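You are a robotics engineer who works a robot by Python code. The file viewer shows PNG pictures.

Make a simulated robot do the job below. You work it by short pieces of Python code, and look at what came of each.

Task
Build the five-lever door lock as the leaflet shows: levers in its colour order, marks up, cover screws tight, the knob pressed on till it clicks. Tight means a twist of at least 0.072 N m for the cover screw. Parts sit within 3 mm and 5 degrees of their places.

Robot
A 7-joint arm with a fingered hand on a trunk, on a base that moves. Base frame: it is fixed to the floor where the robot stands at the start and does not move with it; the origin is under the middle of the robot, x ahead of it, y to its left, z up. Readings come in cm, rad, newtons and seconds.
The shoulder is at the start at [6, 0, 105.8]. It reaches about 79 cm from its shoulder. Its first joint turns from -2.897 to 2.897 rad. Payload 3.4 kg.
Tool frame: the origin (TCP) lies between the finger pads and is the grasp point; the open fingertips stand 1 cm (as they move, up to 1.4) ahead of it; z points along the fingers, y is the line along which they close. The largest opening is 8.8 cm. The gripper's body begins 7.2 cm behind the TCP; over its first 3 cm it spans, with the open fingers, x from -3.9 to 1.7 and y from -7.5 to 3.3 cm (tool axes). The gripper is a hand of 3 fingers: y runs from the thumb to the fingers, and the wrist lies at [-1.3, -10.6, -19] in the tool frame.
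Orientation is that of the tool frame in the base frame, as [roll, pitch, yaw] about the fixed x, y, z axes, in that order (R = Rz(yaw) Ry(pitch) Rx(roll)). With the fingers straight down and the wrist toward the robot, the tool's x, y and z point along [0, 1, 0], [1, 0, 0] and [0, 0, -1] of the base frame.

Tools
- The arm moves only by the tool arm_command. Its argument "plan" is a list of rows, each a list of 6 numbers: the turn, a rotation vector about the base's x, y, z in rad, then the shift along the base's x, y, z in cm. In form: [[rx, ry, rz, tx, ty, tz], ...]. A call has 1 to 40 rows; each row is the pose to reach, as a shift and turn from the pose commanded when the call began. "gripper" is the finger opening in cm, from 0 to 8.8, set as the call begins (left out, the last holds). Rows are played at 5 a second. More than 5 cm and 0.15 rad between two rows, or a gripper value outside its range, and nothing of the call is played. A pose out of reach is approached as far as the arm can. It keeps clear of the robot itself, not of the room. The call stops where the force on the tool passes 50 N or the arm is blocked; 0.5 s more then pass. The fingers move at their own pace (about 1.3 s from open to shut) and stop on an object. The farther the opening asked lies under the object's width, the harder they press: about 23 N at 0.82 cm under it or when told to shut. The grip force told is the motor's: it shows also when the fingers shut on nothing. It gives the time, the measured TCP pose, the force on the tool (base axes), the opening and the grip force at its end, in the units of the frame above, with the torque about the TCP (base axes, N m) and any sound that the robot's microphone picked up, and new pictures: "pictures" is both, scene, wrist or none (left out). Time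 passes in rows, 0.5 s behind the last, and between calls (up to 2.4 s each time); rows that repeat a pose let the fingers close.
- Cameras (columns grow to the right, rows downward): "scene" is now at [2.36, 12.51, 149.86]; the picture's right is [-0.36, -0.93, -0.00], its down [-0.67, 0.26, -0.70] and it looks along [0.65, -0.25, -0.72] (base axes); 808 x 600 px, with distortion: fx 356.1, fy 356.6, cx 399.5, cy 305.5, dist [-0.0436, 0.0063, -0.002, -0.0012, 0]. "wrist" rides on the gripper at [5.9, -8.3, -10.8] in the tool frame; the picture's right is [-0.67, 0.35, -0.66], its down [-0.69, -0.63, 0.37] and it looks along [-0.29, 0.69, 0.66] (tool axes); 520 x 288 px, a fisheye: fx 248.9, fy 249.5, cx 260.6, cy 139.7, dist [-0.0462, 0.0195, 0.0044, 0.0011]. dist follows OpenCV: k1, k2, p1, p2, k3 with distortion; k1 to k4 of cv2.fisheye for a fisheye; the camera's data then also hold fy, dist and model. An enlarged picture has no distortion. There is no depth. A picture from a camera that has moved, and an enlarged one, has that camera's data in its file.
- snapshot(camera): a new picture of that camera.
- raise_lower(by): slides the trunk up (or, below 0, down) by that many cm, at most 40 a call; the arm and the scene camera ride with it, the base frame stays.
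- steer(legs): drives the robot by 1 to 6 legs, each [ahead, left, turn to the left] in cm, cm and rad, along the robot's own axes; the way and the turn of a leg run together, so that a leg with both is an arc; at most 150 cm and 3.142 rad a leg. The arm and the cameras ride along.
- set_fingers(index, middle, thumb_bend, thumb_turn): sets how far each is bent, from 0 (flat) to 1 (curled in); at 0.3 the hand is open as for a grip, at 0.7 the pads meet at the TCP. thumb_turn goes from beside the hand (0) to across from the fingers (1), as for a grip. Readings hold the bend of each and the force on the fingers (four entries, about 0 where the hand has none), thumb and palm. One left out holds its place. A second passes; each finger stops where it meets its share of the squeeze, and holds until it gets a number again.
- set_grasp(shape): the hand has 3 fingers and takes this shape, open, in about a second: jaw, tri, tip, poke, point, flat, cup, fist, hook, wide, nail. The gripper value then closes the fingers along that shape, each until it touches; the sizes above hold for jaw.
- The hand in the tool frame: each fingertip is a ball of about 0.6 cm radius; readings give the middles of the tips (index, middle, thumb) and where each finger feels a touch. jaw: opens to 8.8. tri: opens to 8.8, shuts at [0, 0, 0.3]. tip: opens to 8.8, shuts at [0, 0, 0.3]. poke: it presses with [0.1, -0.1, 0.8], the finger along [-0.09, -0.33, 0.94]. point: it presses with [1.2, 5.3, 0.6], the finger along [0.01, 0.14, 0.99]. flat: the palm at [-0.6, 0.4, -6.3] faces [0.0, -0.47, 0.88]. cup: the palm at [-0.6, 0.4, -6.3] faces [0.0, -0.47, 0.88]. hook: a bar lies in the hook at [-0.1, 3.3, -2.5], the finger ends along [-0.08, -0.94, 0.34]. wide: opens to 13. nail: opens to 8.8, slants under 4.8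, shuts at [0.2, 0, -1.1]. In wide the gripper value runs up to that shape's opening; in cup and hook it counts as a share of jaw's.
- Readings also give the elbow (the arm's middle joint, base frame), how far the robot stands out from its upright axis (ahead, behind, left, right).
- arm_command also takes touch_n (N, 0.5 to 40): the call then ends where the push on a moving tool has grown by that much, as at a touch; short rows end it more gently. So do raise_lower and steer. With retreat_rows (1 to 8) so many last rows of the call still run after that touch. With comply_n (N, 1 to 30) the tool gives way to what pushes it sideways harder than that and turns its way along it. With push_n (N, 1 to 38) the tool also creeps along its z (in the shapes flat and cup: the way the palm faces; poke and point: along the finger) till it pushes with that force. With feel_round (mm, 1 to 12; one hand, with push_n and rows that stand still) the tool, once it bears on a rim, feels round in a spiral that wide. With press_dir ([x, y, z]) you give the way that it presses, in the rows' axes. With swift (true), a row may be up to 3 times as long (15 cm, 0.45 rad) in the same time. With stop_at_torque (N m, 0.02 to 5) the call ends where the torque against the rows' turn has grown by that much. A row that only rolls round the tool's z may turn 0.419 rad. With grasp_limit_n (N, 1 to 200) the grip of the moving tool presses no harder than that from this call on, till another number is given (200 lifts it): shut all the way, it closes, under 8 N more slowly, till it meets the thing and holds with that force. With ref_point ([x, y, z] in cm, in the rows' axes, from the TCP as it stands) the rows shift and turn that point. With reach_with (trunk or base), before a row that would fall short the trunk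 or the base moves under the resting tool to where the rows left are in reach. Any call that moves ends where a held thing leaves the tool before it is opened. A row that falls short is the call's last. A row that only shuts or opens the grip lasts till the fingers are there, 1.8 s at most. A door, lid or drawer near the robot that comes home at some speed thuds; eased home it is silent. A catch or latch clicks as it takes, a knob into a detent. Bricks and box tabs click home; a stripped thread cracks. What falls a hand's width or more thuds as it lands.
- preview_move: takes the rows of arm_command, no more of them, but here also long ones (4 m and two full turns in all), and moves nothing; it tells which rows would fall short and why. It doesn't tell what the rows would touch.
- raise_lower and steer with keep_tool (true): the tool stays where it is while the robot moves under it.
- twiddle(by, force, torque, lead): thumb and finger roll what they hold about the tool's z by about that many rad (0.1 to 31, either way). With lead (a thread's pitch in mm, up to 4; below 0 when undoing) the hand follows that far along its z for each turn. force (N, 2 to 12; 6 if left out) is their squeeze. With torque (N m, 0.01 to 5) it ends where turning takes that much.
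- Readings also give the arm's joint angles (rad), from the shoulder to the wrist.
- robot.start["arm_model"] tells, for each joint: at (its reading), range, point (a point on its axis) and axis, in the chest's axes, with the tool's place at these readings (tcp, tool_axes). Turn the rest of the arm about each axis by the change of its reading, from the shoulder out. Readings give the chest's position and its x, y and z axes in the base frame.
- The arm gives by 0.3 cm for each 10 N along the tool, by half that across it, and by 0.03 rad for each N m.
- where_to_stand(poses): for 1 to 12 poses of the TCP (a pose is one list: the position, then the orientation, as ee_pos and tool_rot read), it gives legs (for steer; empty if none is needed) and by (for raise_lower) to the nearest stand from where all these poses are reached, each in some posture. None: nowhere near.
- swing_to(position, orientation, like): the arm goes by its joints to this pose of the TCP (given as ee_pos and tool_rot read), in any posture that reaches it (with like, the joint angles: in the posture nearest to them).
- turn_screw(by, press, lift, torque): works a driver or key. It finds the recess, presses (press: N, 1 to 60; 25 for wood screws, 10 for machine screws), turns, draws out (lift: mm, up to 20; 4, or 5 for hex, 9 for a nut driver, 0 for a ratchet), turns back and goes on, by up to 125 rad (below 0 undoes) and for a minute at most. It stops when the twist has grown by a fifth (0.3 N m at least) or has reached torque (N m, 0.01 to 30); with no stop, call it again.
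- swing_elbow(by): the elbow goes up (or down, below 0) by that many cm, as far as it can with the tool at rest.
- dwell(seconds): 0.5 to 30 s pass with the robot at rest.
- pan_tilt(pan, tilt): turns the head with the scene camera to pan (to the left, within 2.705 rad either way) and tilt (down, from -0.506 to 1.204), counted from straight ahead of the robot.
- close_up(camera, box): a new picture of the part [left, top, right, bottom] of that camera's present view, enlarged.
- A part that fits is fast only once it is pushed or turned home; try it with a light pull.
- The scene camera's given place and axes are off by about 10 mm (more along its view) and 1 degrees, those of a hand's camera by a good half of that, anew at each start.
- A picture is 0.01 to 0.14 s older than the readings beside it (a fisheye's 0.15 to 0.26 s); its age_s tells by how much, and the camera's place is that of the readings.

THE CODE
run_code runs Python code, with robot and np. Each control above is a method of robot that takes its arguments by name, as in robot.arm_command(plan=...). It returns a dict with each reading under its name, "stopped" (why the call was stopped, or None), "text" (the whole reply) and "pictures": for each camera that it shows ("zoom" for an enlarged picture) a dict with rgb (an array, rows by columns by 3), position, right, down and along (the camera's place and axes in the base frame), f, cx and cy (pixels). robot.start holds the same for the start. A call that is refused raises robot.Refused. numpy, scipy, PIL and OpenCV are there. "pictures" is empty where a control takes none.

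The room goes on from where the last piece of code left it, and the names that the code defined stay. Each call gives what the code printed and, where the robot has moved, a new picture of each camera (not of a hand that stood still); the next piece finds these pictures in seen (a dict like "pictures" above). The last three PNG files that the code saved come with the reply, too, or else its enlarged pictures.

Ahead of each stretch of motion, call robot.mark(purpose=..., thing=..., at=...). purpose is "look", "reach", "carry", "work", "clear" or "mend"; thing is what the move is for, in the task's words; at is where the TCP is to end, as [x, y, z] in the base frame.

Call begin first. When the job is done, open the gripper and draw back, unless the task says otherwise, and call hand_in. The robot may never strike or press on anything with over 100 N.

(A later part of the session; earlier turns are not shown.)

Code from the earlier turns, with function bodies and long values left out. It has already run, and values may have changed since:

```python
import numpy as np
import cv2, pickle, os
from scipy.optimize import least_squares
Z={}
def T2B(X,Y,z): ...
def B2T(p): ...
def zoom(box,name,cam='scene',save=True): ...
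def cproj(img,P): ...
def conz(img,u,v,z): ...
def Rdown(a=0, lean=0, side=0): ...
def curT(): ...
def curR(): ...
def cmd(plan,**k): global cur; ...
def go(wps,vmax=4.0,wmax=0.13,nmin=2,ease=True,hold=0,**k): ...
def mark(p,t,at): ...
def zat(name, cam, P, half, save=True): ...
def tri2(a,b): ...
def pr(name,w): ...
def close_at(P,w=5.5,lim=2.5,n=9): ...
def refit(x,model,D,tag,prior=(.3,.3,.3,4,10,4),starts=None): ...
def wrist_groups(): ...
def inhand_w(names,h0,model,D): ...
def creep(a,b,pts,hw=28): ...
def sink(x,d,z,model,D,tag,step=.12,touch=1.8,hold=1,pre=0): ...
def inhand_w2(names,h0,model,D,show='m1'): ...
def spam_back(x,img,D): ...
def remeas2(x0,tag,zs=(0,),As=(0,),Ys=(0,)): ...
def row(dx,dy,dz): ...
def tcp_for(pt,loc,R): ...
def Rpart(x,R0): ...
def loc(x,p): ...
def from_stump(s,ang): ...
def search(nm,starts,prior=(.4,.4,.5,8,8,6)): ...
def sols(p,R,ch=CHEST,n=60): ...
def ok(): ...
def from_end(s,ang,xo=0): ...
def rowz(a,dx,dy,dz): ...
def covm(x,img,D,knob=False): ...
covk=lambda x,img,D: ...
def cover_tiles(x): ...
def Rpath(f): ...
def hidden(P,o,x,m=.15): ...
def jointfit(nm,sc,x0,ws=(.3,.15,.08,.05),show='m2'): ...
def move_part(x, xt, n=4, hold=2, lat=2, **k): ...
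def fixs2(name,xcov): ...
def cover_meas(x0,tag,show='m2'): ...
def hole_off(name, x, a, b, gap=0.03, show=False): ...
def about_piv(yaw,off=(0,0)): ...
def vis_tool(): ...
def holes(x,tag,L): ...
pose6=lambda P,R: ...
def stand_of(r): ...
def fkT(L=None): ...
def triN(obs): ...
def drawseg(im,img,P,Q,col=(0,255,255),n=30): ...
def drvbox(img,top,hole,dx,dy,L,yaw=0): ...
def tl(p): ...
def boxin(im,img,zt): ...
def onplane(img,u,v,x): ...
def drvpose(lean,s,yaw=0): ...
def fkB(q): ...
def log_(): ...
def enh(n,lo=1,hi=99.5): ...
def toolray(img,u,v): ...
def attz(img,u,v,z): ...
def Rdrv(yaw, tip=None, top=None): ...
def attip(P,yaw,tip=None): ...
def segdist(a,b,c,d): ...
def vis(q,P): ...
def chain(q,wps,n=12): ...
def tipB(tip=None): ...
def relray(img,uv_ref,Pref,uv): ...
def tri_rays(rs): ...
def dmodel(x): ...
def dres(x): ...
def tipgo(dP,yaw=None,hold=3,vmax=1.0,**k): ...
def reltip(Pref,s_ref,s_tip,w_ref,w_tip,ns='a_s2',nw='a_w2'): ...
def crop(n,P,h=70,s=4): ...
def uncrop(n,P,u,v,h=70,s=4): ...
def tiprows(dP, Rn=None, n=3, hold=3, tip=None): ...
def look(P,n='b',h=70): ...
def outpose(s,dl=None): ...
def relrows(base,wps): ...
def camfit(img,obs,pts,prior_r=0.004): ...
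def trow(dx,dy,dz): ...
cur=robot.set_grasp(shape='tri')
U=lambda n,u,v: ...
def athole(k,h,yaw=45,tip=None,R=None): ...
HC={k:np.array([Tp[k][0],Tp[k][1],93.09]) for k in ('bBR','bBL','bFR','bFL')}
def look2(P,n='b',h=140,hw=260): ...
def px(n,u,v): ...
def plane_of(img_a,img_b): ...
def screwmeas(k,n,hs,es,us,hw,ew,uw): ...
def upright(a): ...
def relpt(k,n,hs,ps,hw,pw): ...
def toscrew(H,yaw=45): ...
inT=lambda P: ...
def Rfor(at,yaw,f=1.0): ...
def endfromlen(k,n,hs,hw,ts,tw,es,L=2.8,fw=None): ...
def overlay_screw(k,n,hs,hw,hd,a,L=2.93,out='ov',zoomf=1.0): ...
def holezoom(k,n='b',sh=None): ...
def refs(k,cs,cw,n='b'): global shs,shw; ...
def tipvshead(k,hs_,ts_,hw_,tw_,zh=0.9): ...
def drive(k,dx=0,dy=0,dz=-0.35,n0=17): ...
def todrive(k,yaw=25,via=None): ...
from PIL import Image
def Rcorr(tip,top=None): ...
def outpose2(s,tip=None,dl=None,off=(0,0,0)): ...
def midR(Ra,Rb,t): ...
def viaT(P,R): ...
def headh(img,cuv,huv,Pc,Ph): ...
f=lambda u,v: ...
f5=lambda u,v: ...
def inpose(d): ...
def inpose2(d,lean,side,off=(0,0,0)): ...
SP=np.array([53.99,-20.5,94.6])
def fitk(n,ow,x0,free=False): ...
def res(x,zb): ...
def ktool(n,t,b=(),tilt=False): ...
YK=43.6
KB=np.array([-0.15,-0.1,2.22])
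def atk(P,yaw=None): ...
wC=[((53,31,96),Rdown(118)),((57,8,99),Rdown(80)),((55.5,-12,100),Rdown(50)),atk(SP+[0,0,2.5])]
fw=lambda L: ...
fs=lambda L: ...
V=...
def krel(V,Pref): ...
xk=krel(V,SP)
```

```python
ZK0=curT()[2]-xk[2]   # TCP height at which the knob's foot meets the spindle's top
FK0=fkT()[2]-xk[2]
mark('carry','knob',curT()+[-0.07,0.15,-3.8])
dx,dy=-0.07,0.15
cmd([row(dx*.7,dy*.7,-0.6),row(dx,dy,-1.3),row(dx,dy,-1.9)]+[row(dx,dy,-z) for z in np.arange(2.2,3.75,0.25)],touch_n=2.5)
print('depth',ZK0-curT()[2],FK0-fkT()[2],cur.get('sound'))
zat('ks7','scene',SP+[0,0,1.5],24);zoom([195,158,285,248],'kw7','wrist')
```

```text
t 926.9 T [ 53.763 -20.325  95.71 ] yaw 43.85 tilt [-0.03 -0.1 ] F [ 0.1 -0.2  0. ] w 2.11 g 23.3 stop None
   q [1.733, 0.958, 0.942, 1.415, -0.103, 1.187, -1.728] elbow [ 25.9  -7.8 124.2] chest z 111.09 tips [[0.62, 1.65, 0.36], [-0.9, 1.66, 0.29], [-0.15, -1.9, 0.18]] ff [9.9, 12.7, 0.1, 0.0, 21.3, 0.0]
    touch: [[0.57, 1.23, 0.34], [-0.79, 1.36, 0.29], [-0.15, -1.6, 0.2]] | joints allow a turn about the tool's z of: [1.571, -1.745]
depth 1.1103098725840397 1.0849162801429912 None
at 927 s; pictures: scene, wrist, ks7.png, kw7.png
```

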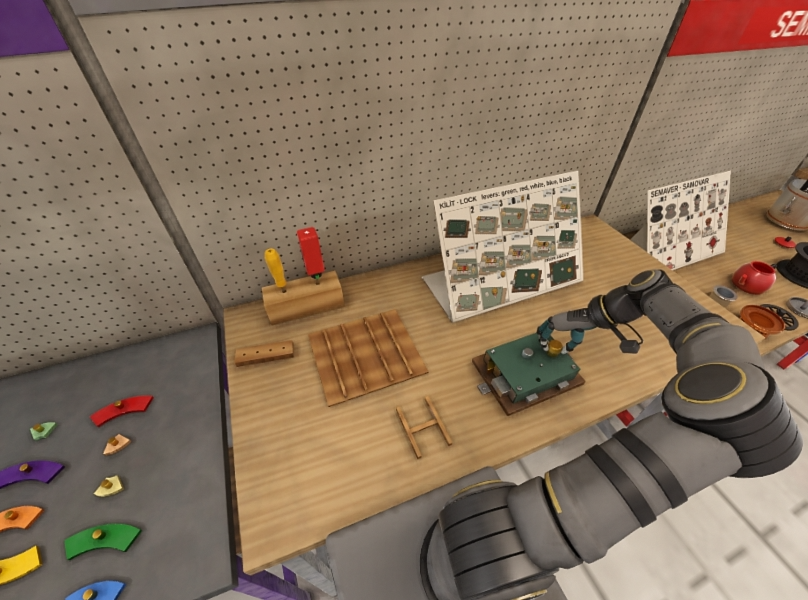

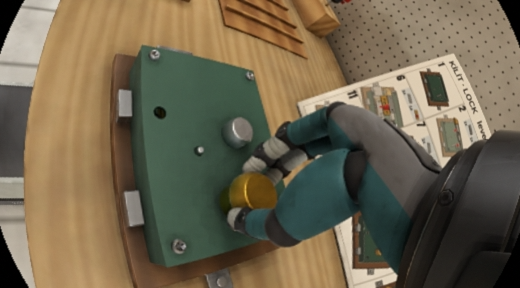

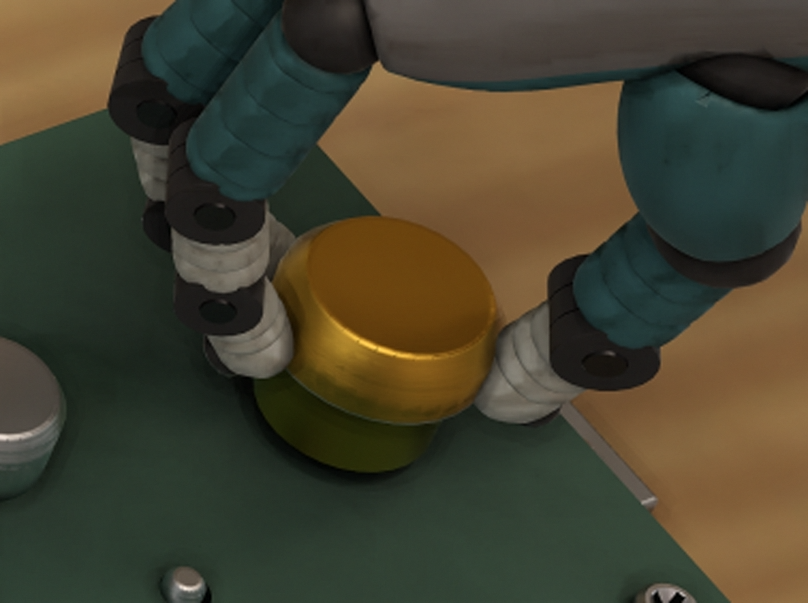

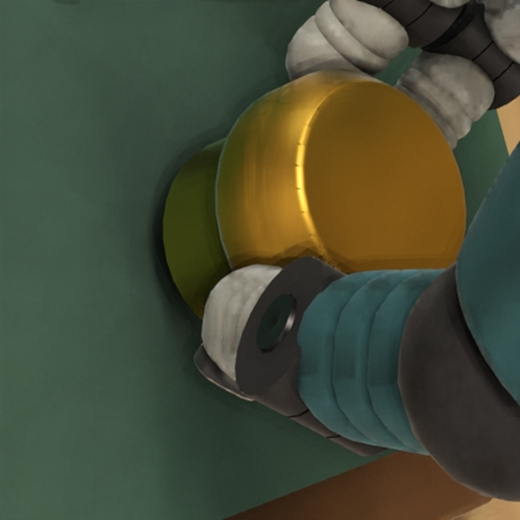

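```python
mark('work','knob',curT()+[0,0,-0.4])
cmd([[0.]*6]*8,push_n=14)
print(cur['text']);print('depth',ZK0-curT()[2],FK0-fkT()[2])
zat('ks8','scene',SP+[0,0,1.5],24);zoom([195,158,285,248],'kw8','wrist')
```

```text
t 928.6 T [ 53.82 -20.26  95.16] yaw 43.91 tilt [ 0.09 -0.15] F [-1.   0.2 13.3] w 2.17 g 23.3 stop None
   q [1.73, 0.97, 0.935, 1.415, -0.105, 1.178, -1.735] elbow [ 25.8  -7.7 124.5] chest z 111.24 tips [[0.62, 1.65, 0.36], [-0.9, 1.66, 0.29], [-0.13, -2.1, 0.17]] ff [10.9, 13.4, 0.0, 0.0, 23.7, 0.0]
    mean force: [-1.08, -0.02, 9.83] | touch: [[0.5, 1.32, 0.2], [-0.8, 1.42, 0.27], [-0.19, -1.59, 0.15]] | joints allow a turn about the tool's z of: [1.571, -1.745] | heard: snap
time_s: 928.6
ee_pos: [47.49, -32.43, 95.16]
tool_rot: [-3.141, 0.003, 2.098]
ft_force: [-0.9, 0.4, 13.3]
mean force: [-1.08, -0.02, 9.83]
wrist_torque: [-0.02, 0.02, 0.02]
width: 2.17
grip_force: 23.3
shape: tri
bend: [0.62, 0.61, 0.6, 1.0]
finger forces: [10.9, 13.4, 0.0, 0.0, 23.7, 0.0]
fingertips: [[0.62, 1.65, 0.36], [-0.9, 1.66, 0.29], [-0.13, -2.1, 0.17]]
touch: [[0.5, 1.32, 0.2], [-0.8, 1.42, 0.27], [-0.19, -1.59, 0.15]]
joint angles: [1.73, 0.97, 0.935, 1.415, -0.105, 1.178, -1.735]
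elbow: [23.26, -13.57, 124.49]
joints allow a turn about the tool's z of: [1.571, -1.745]
trunk travel left (down, up): [-58.6, 0.4]
robot x, y, heading: [23.62, 9.53, -0.24]
stands out: [37.7, 27.4, 26.6, 49.0]
chest position: [23.6, 9.59, 111.24]
chest axes: [[0.9705, -0.2412, 0.0015], [0.2412, 0.9705, -0.0003], [-0.0013, 0.0007, 1.0]]
head pan, tilt: [-0.37, 0.801]
heard: snap
depth 1.6603098725840368 1.6831645530667885
at 929 s; pictures: scene, wrist, ks8.png, kw8.png
```

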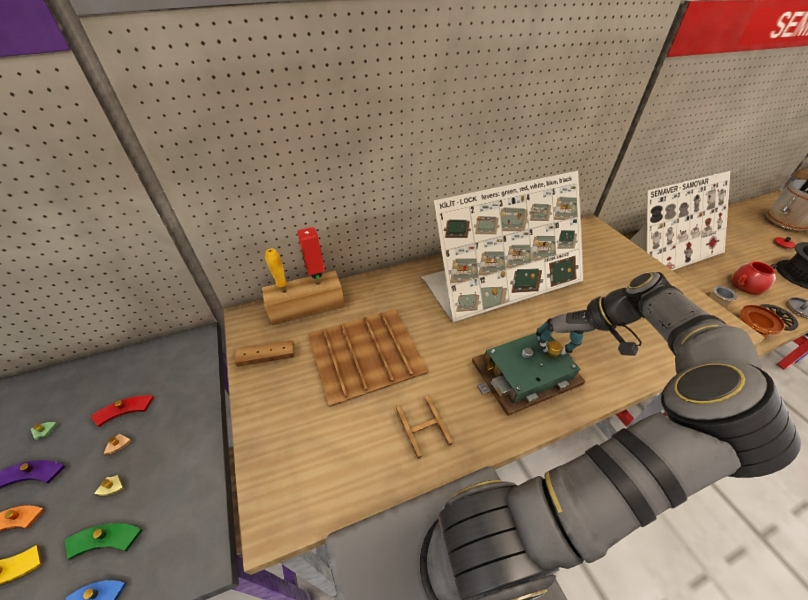

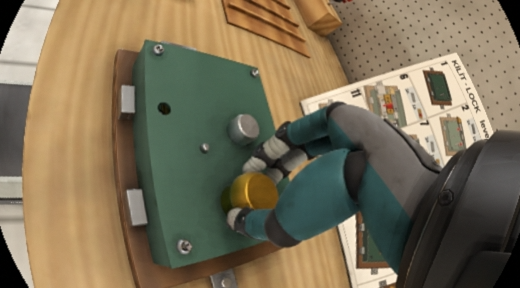

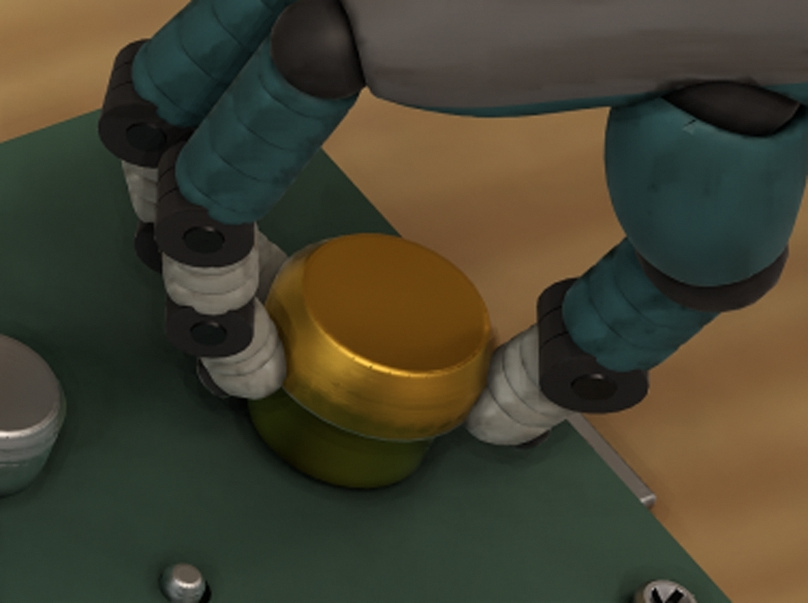

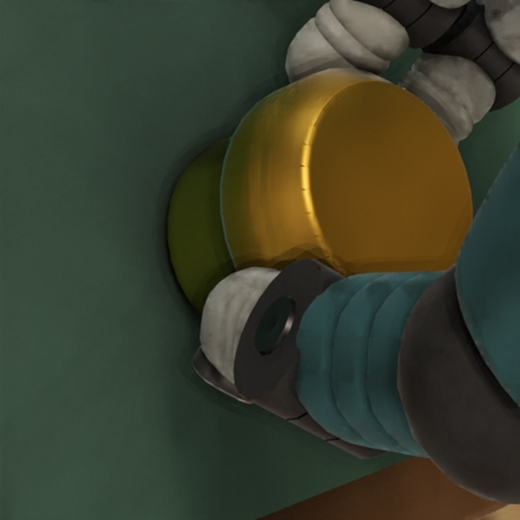

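```python
cmd([row(0,0,0.25),row(0,0,0.5),row(0,0,0.62),row(0,0,0.62),row(0,0,0.62)])
print('depth',ZK0-curT()[2],FK0-fkT()[2])
zat('ks9','scene',SP+[0,0,1.5],24)
```

```text
t 929.7 T [ 53.915 -20.442  95.27 ] yaw 43.91 tilt [ 0.02 -0.06] F [-0.4  0.   1.1] w 2.16 g 23.0 stop None
   q [1.73, 0.965, 0.935, 1.415, -0.103, 1.182, -1.733] elbow [ 25.9  -8.  124.3] chest z 111.09 tips [[0.62, 1.65, 0.36], [-0.9, 1.66, 0.29], [-0.13, -2.1, 0.17]] ff [10.8, 12.6, 0.1, 0.1, 22.1, 0.0]
    mean force: [-1.4, 0.3, 1.75] | touch: [[0.52, 1.33, 0.33], [-0.89, 1.35, 0.24], [-0.07, -1.61, 0.18]] | joints allow a turn about the tool's z of: [1.571, -1.745]
depth 1.5503098725840374 1.4996945102987098
at 930 s; pictures: scene, wrist, ks9.png
```

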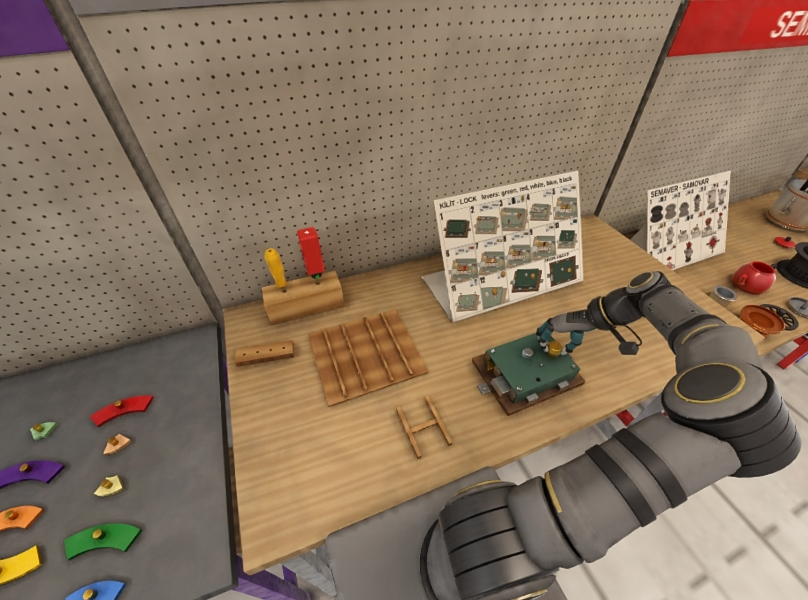

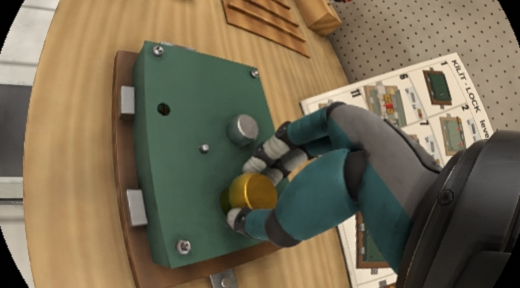

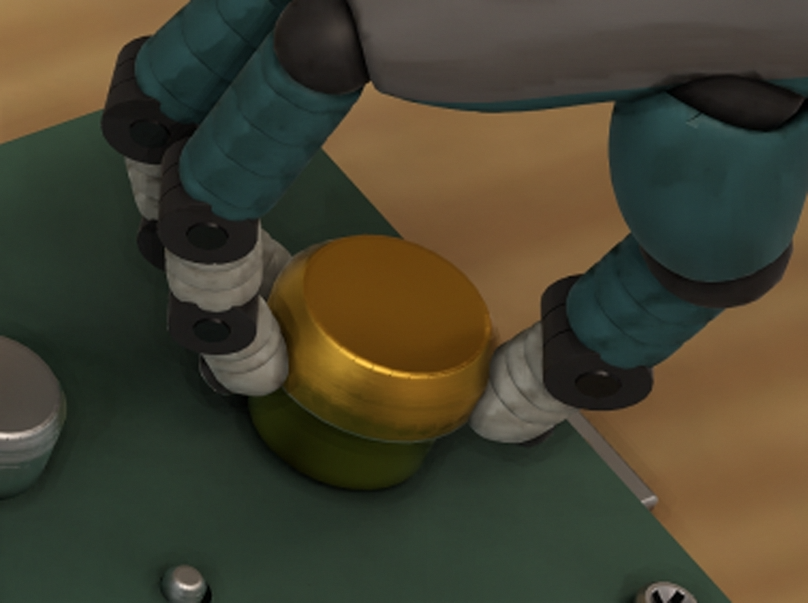

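```python
cmd([row(0,0,0.15),row(0,0,0.3),row(0,0,0.3),row(0,0,0.3)])
print('depth',ZK0-curT()[2],FK0-fkT()[2])
zat('ks10','scene',SP+[0,0,1.5],24)
```

```text
t 930.6 T [ 53.915 -20.442  95.32 ] yaw 43.85 tilt [-0.06  0.02] F [-1.4 -0.6 -4.3] w 2.15 g 23.1 stop None
   q [1.73, 0.963, 0.937, 1.419, -0.103, 1.182, -1.731] elbow [ 25.8  -8.2 124.7] chest z 111.09 tips [[0.62, 1.65, 0.36], [-0.9, 1.66, 0.29], [-0.13, -2.1, 0.17]] ff [10.0, 11.6, 0.0, 0.0, 21.8, 0.0]
    mean force: [-1.36, 0.52, -3.99] | touch: [[0.5, 1.32, 0.32], [-0.83, 1.45, 0.28], [-0.09, -1.59, 0.17]] | joints allow a turn about the tool's z of: [1.571, -1.745]
depth 1.5003098725840402 1.4571531033672898
at 931 s; pictures: scene, wrist, ks10.png
```

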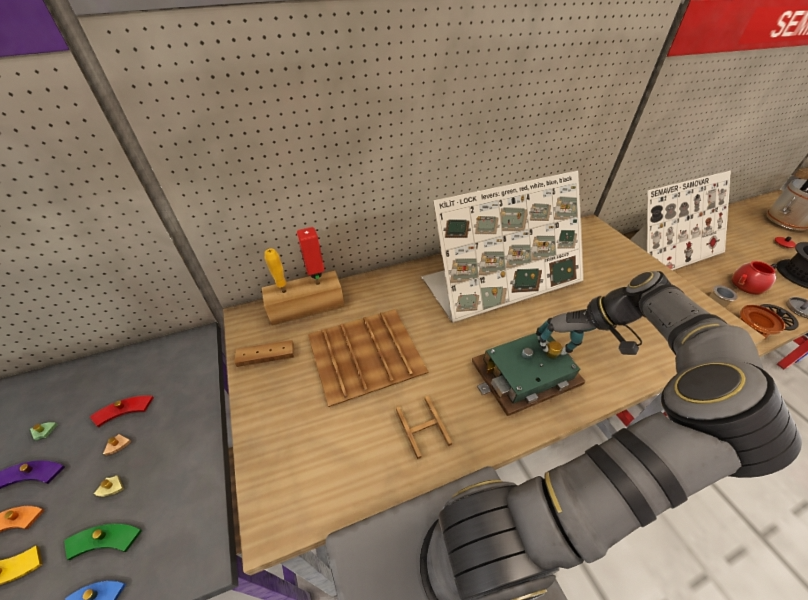

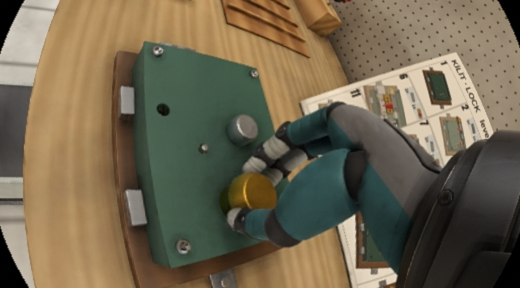

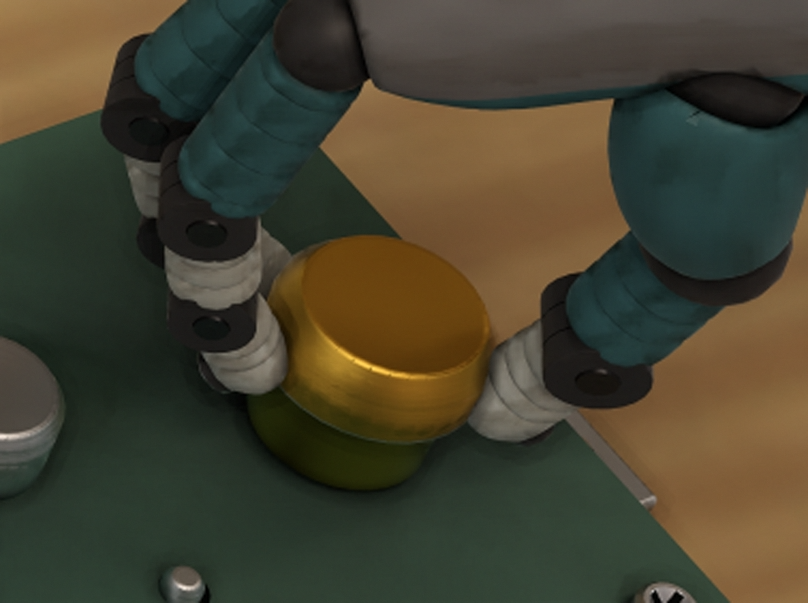

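```python
mark('clear','knob',(52,-22,108))
cmd([row(0,0,-0.15),row(0,0,-0.15),row(0,0,-0.1)],gripper=4.6);ok()
p=curT();go([(p+[0,0,3.5],curR()),((52,-22,108),curR())],vmax=3.5,hold=2);ok()
zat('fin_s','scene',(54.4,-15.7,93),60);zat('fin_w','wrist',(54.4,-15.7,93),110)
```

```text
t 931.9 T [ 53.831 -20.35   95.38 ] yaw 43.85 tilt [-0.03 -0.1 ] F [ 0.1 -0.4  0.2] w 4.44 g 0.0 stop None
   q [1.73, 0.962, 0.937, 1.415, -0.101, 1.183, -1.731] elbow [ 25.8  -8.2 124.7] chest z 111.1 tips [[0.74, 2.84, 0.31], [-0.84, 2.91, 0.4], [0.06, -3.04, 0.13]] ff [0.0, 0.1, 0.1, 0.0, 0.0, 0.0]
    joints allow a turn about the tool's z of: [1.571, -1.745]
t 933.5 T [ 52.068 -21.984 108.1  ] yaw 43.79 tilt [ 0.1  -0.06] F [0.9 0.8 0.2] w 4.56 g 0.2 stop None
   q [1.745, 0.81, 1.004, 1.196, -0.016, 1.501, -1.665] elbow [ 26.2  -5.4 128. ] chest z 111.1 tips [[0.85, 2.92, 0.33], [-0.84, 2.91, 0.4], [-0.05, -3.0, 0.35]] ff [0.0, 0.0, 0.0, 0.0, 0.0, 0.0]
    mean force: [-0.28, 0.22, 0.51] | joints allow a turn about the tool's z of: [1.745, -0.524]
at 933 s; pictures: scene, wrist, fin_s.png, fin_w.png
```

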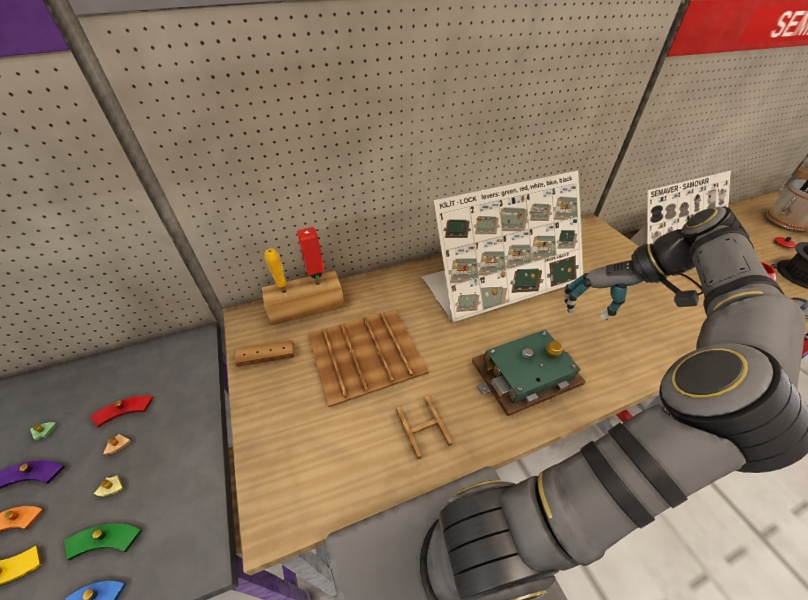

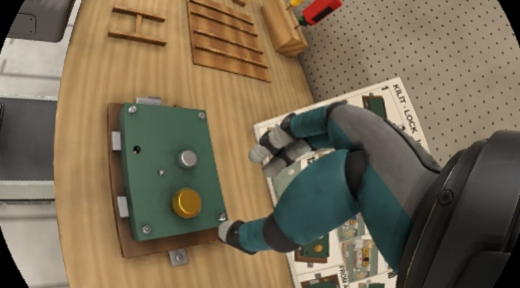

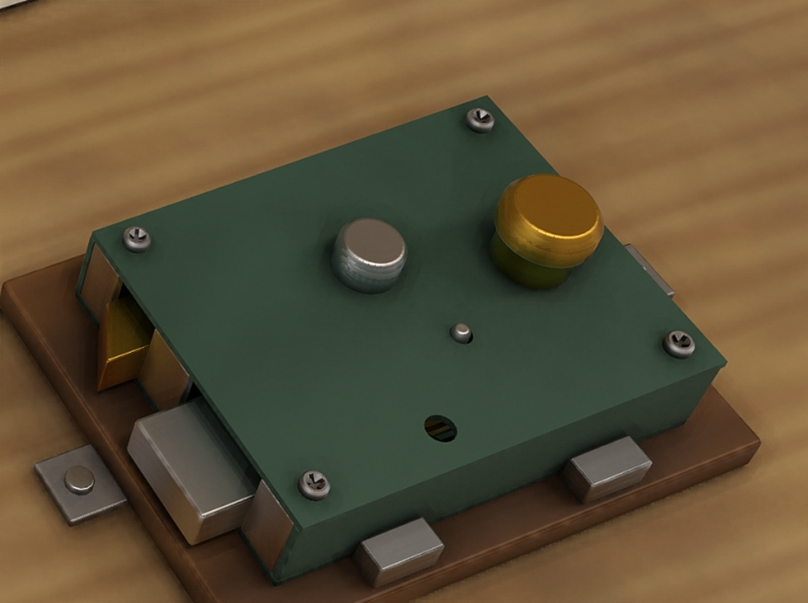

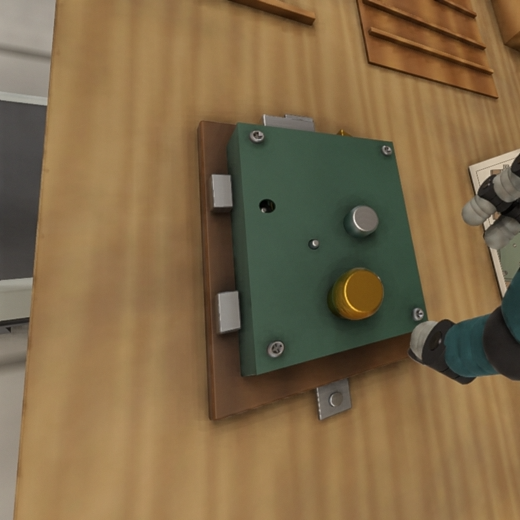

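```python
ims=[]
for k_ in ('bBL','bBR','bFL','bFR'):
    zat('h_'+k_,'scene',HC[k_]+[0,0,0.2],10,save=False);u=cproj('h_'+k_,T2B(*(HC[k_]+[0,0,0.2])))[0]
    M=np.array([[1.6,0,190-1.6*u[0]],[0,1.6,190-1.6*u[1]]]);ims.append(cv2.warpAffine(enh('h_'+k_),M,(380,380),flags=cv2.INTER_CUBIC))
Image.fromarray(np.hstack(ims)).save('heads.png')
zat('fk','scene',SP+[0,0,0],24,save=False);im=enh('fk').copy()
for rr_,zz in ((1.3,93.09+0.05),(1.327,93.09+0.05+2.7)):
    for u in cproj('fk',np.array([T2B(SP[0]+rr_*np.cos(t),SP[1]+rr_*np.sin(t),zz) for t in np.linspace(0,2*np.pi,60)])): cv2.circle(im,(int(round(u[0])),int(round(u[1]))),1,(255,0,255),-1)
zoom([215,205,375,325],'ftools','scene',save=False)
Image.fromarray(np.hstack([im,cv2.resize(Z['ftools']['rgb'],(808,603))])).save('fk.png')
Image.fromarray(robot.start['pictures']['scene']['rgb']).save('start.png')
```

```text
at 933 s; pictures: heads.png, fk.png, start.png
```

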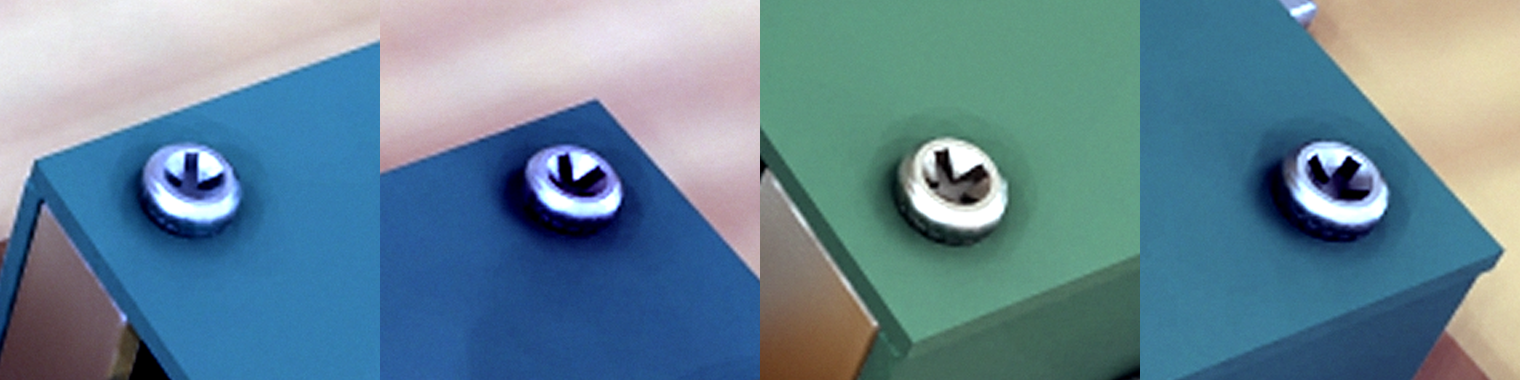

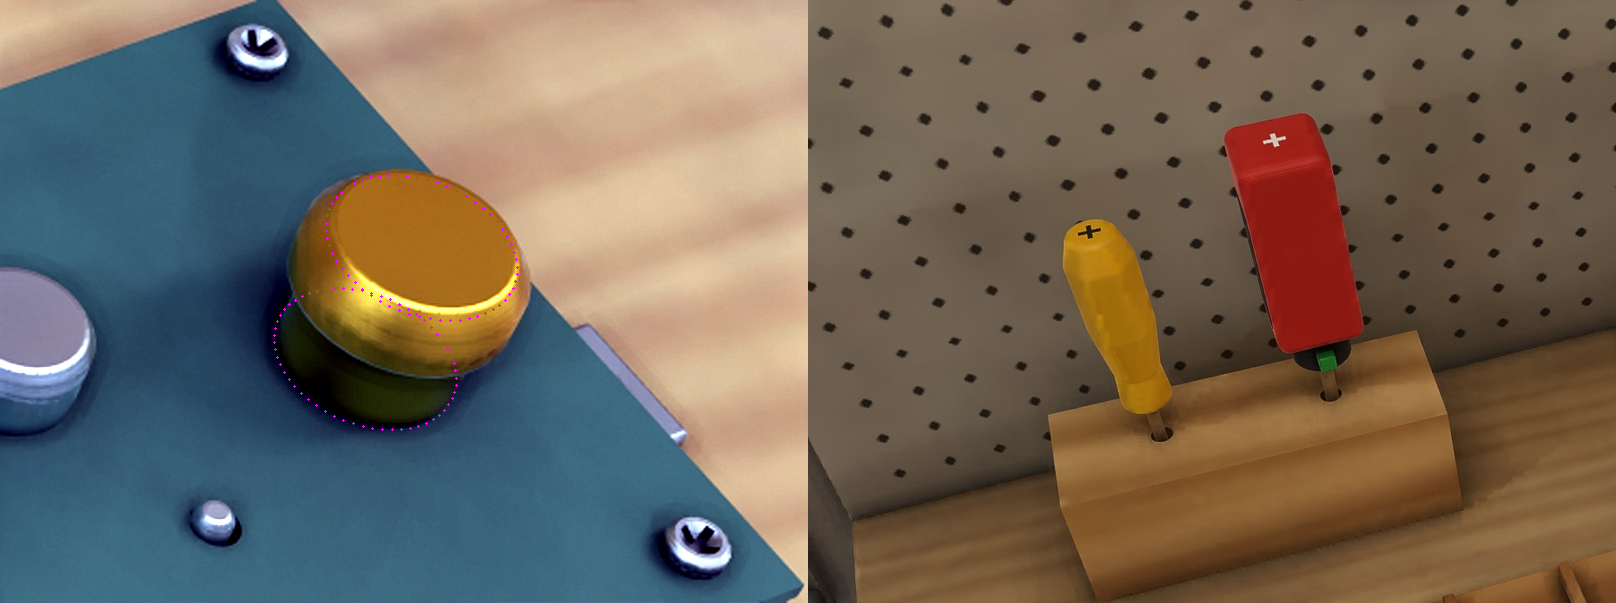

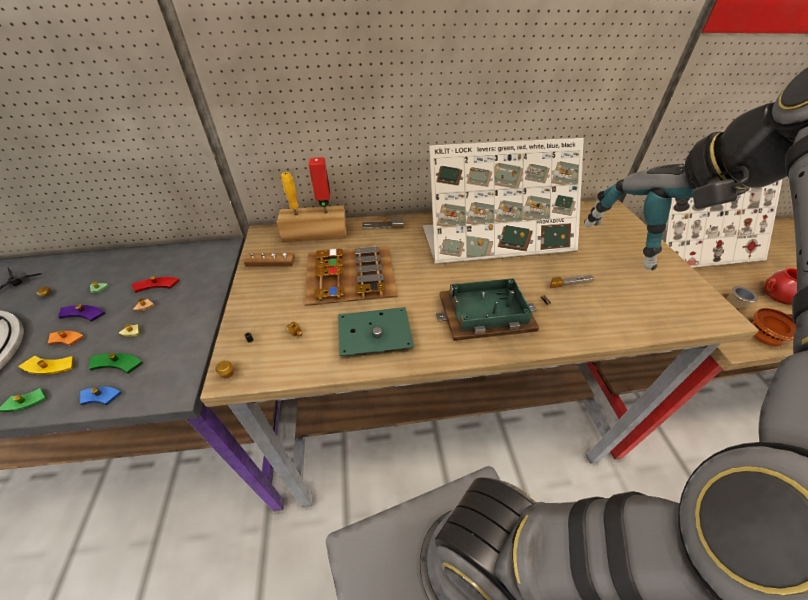

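Request:
hand_in()

```text
Handed in.
```

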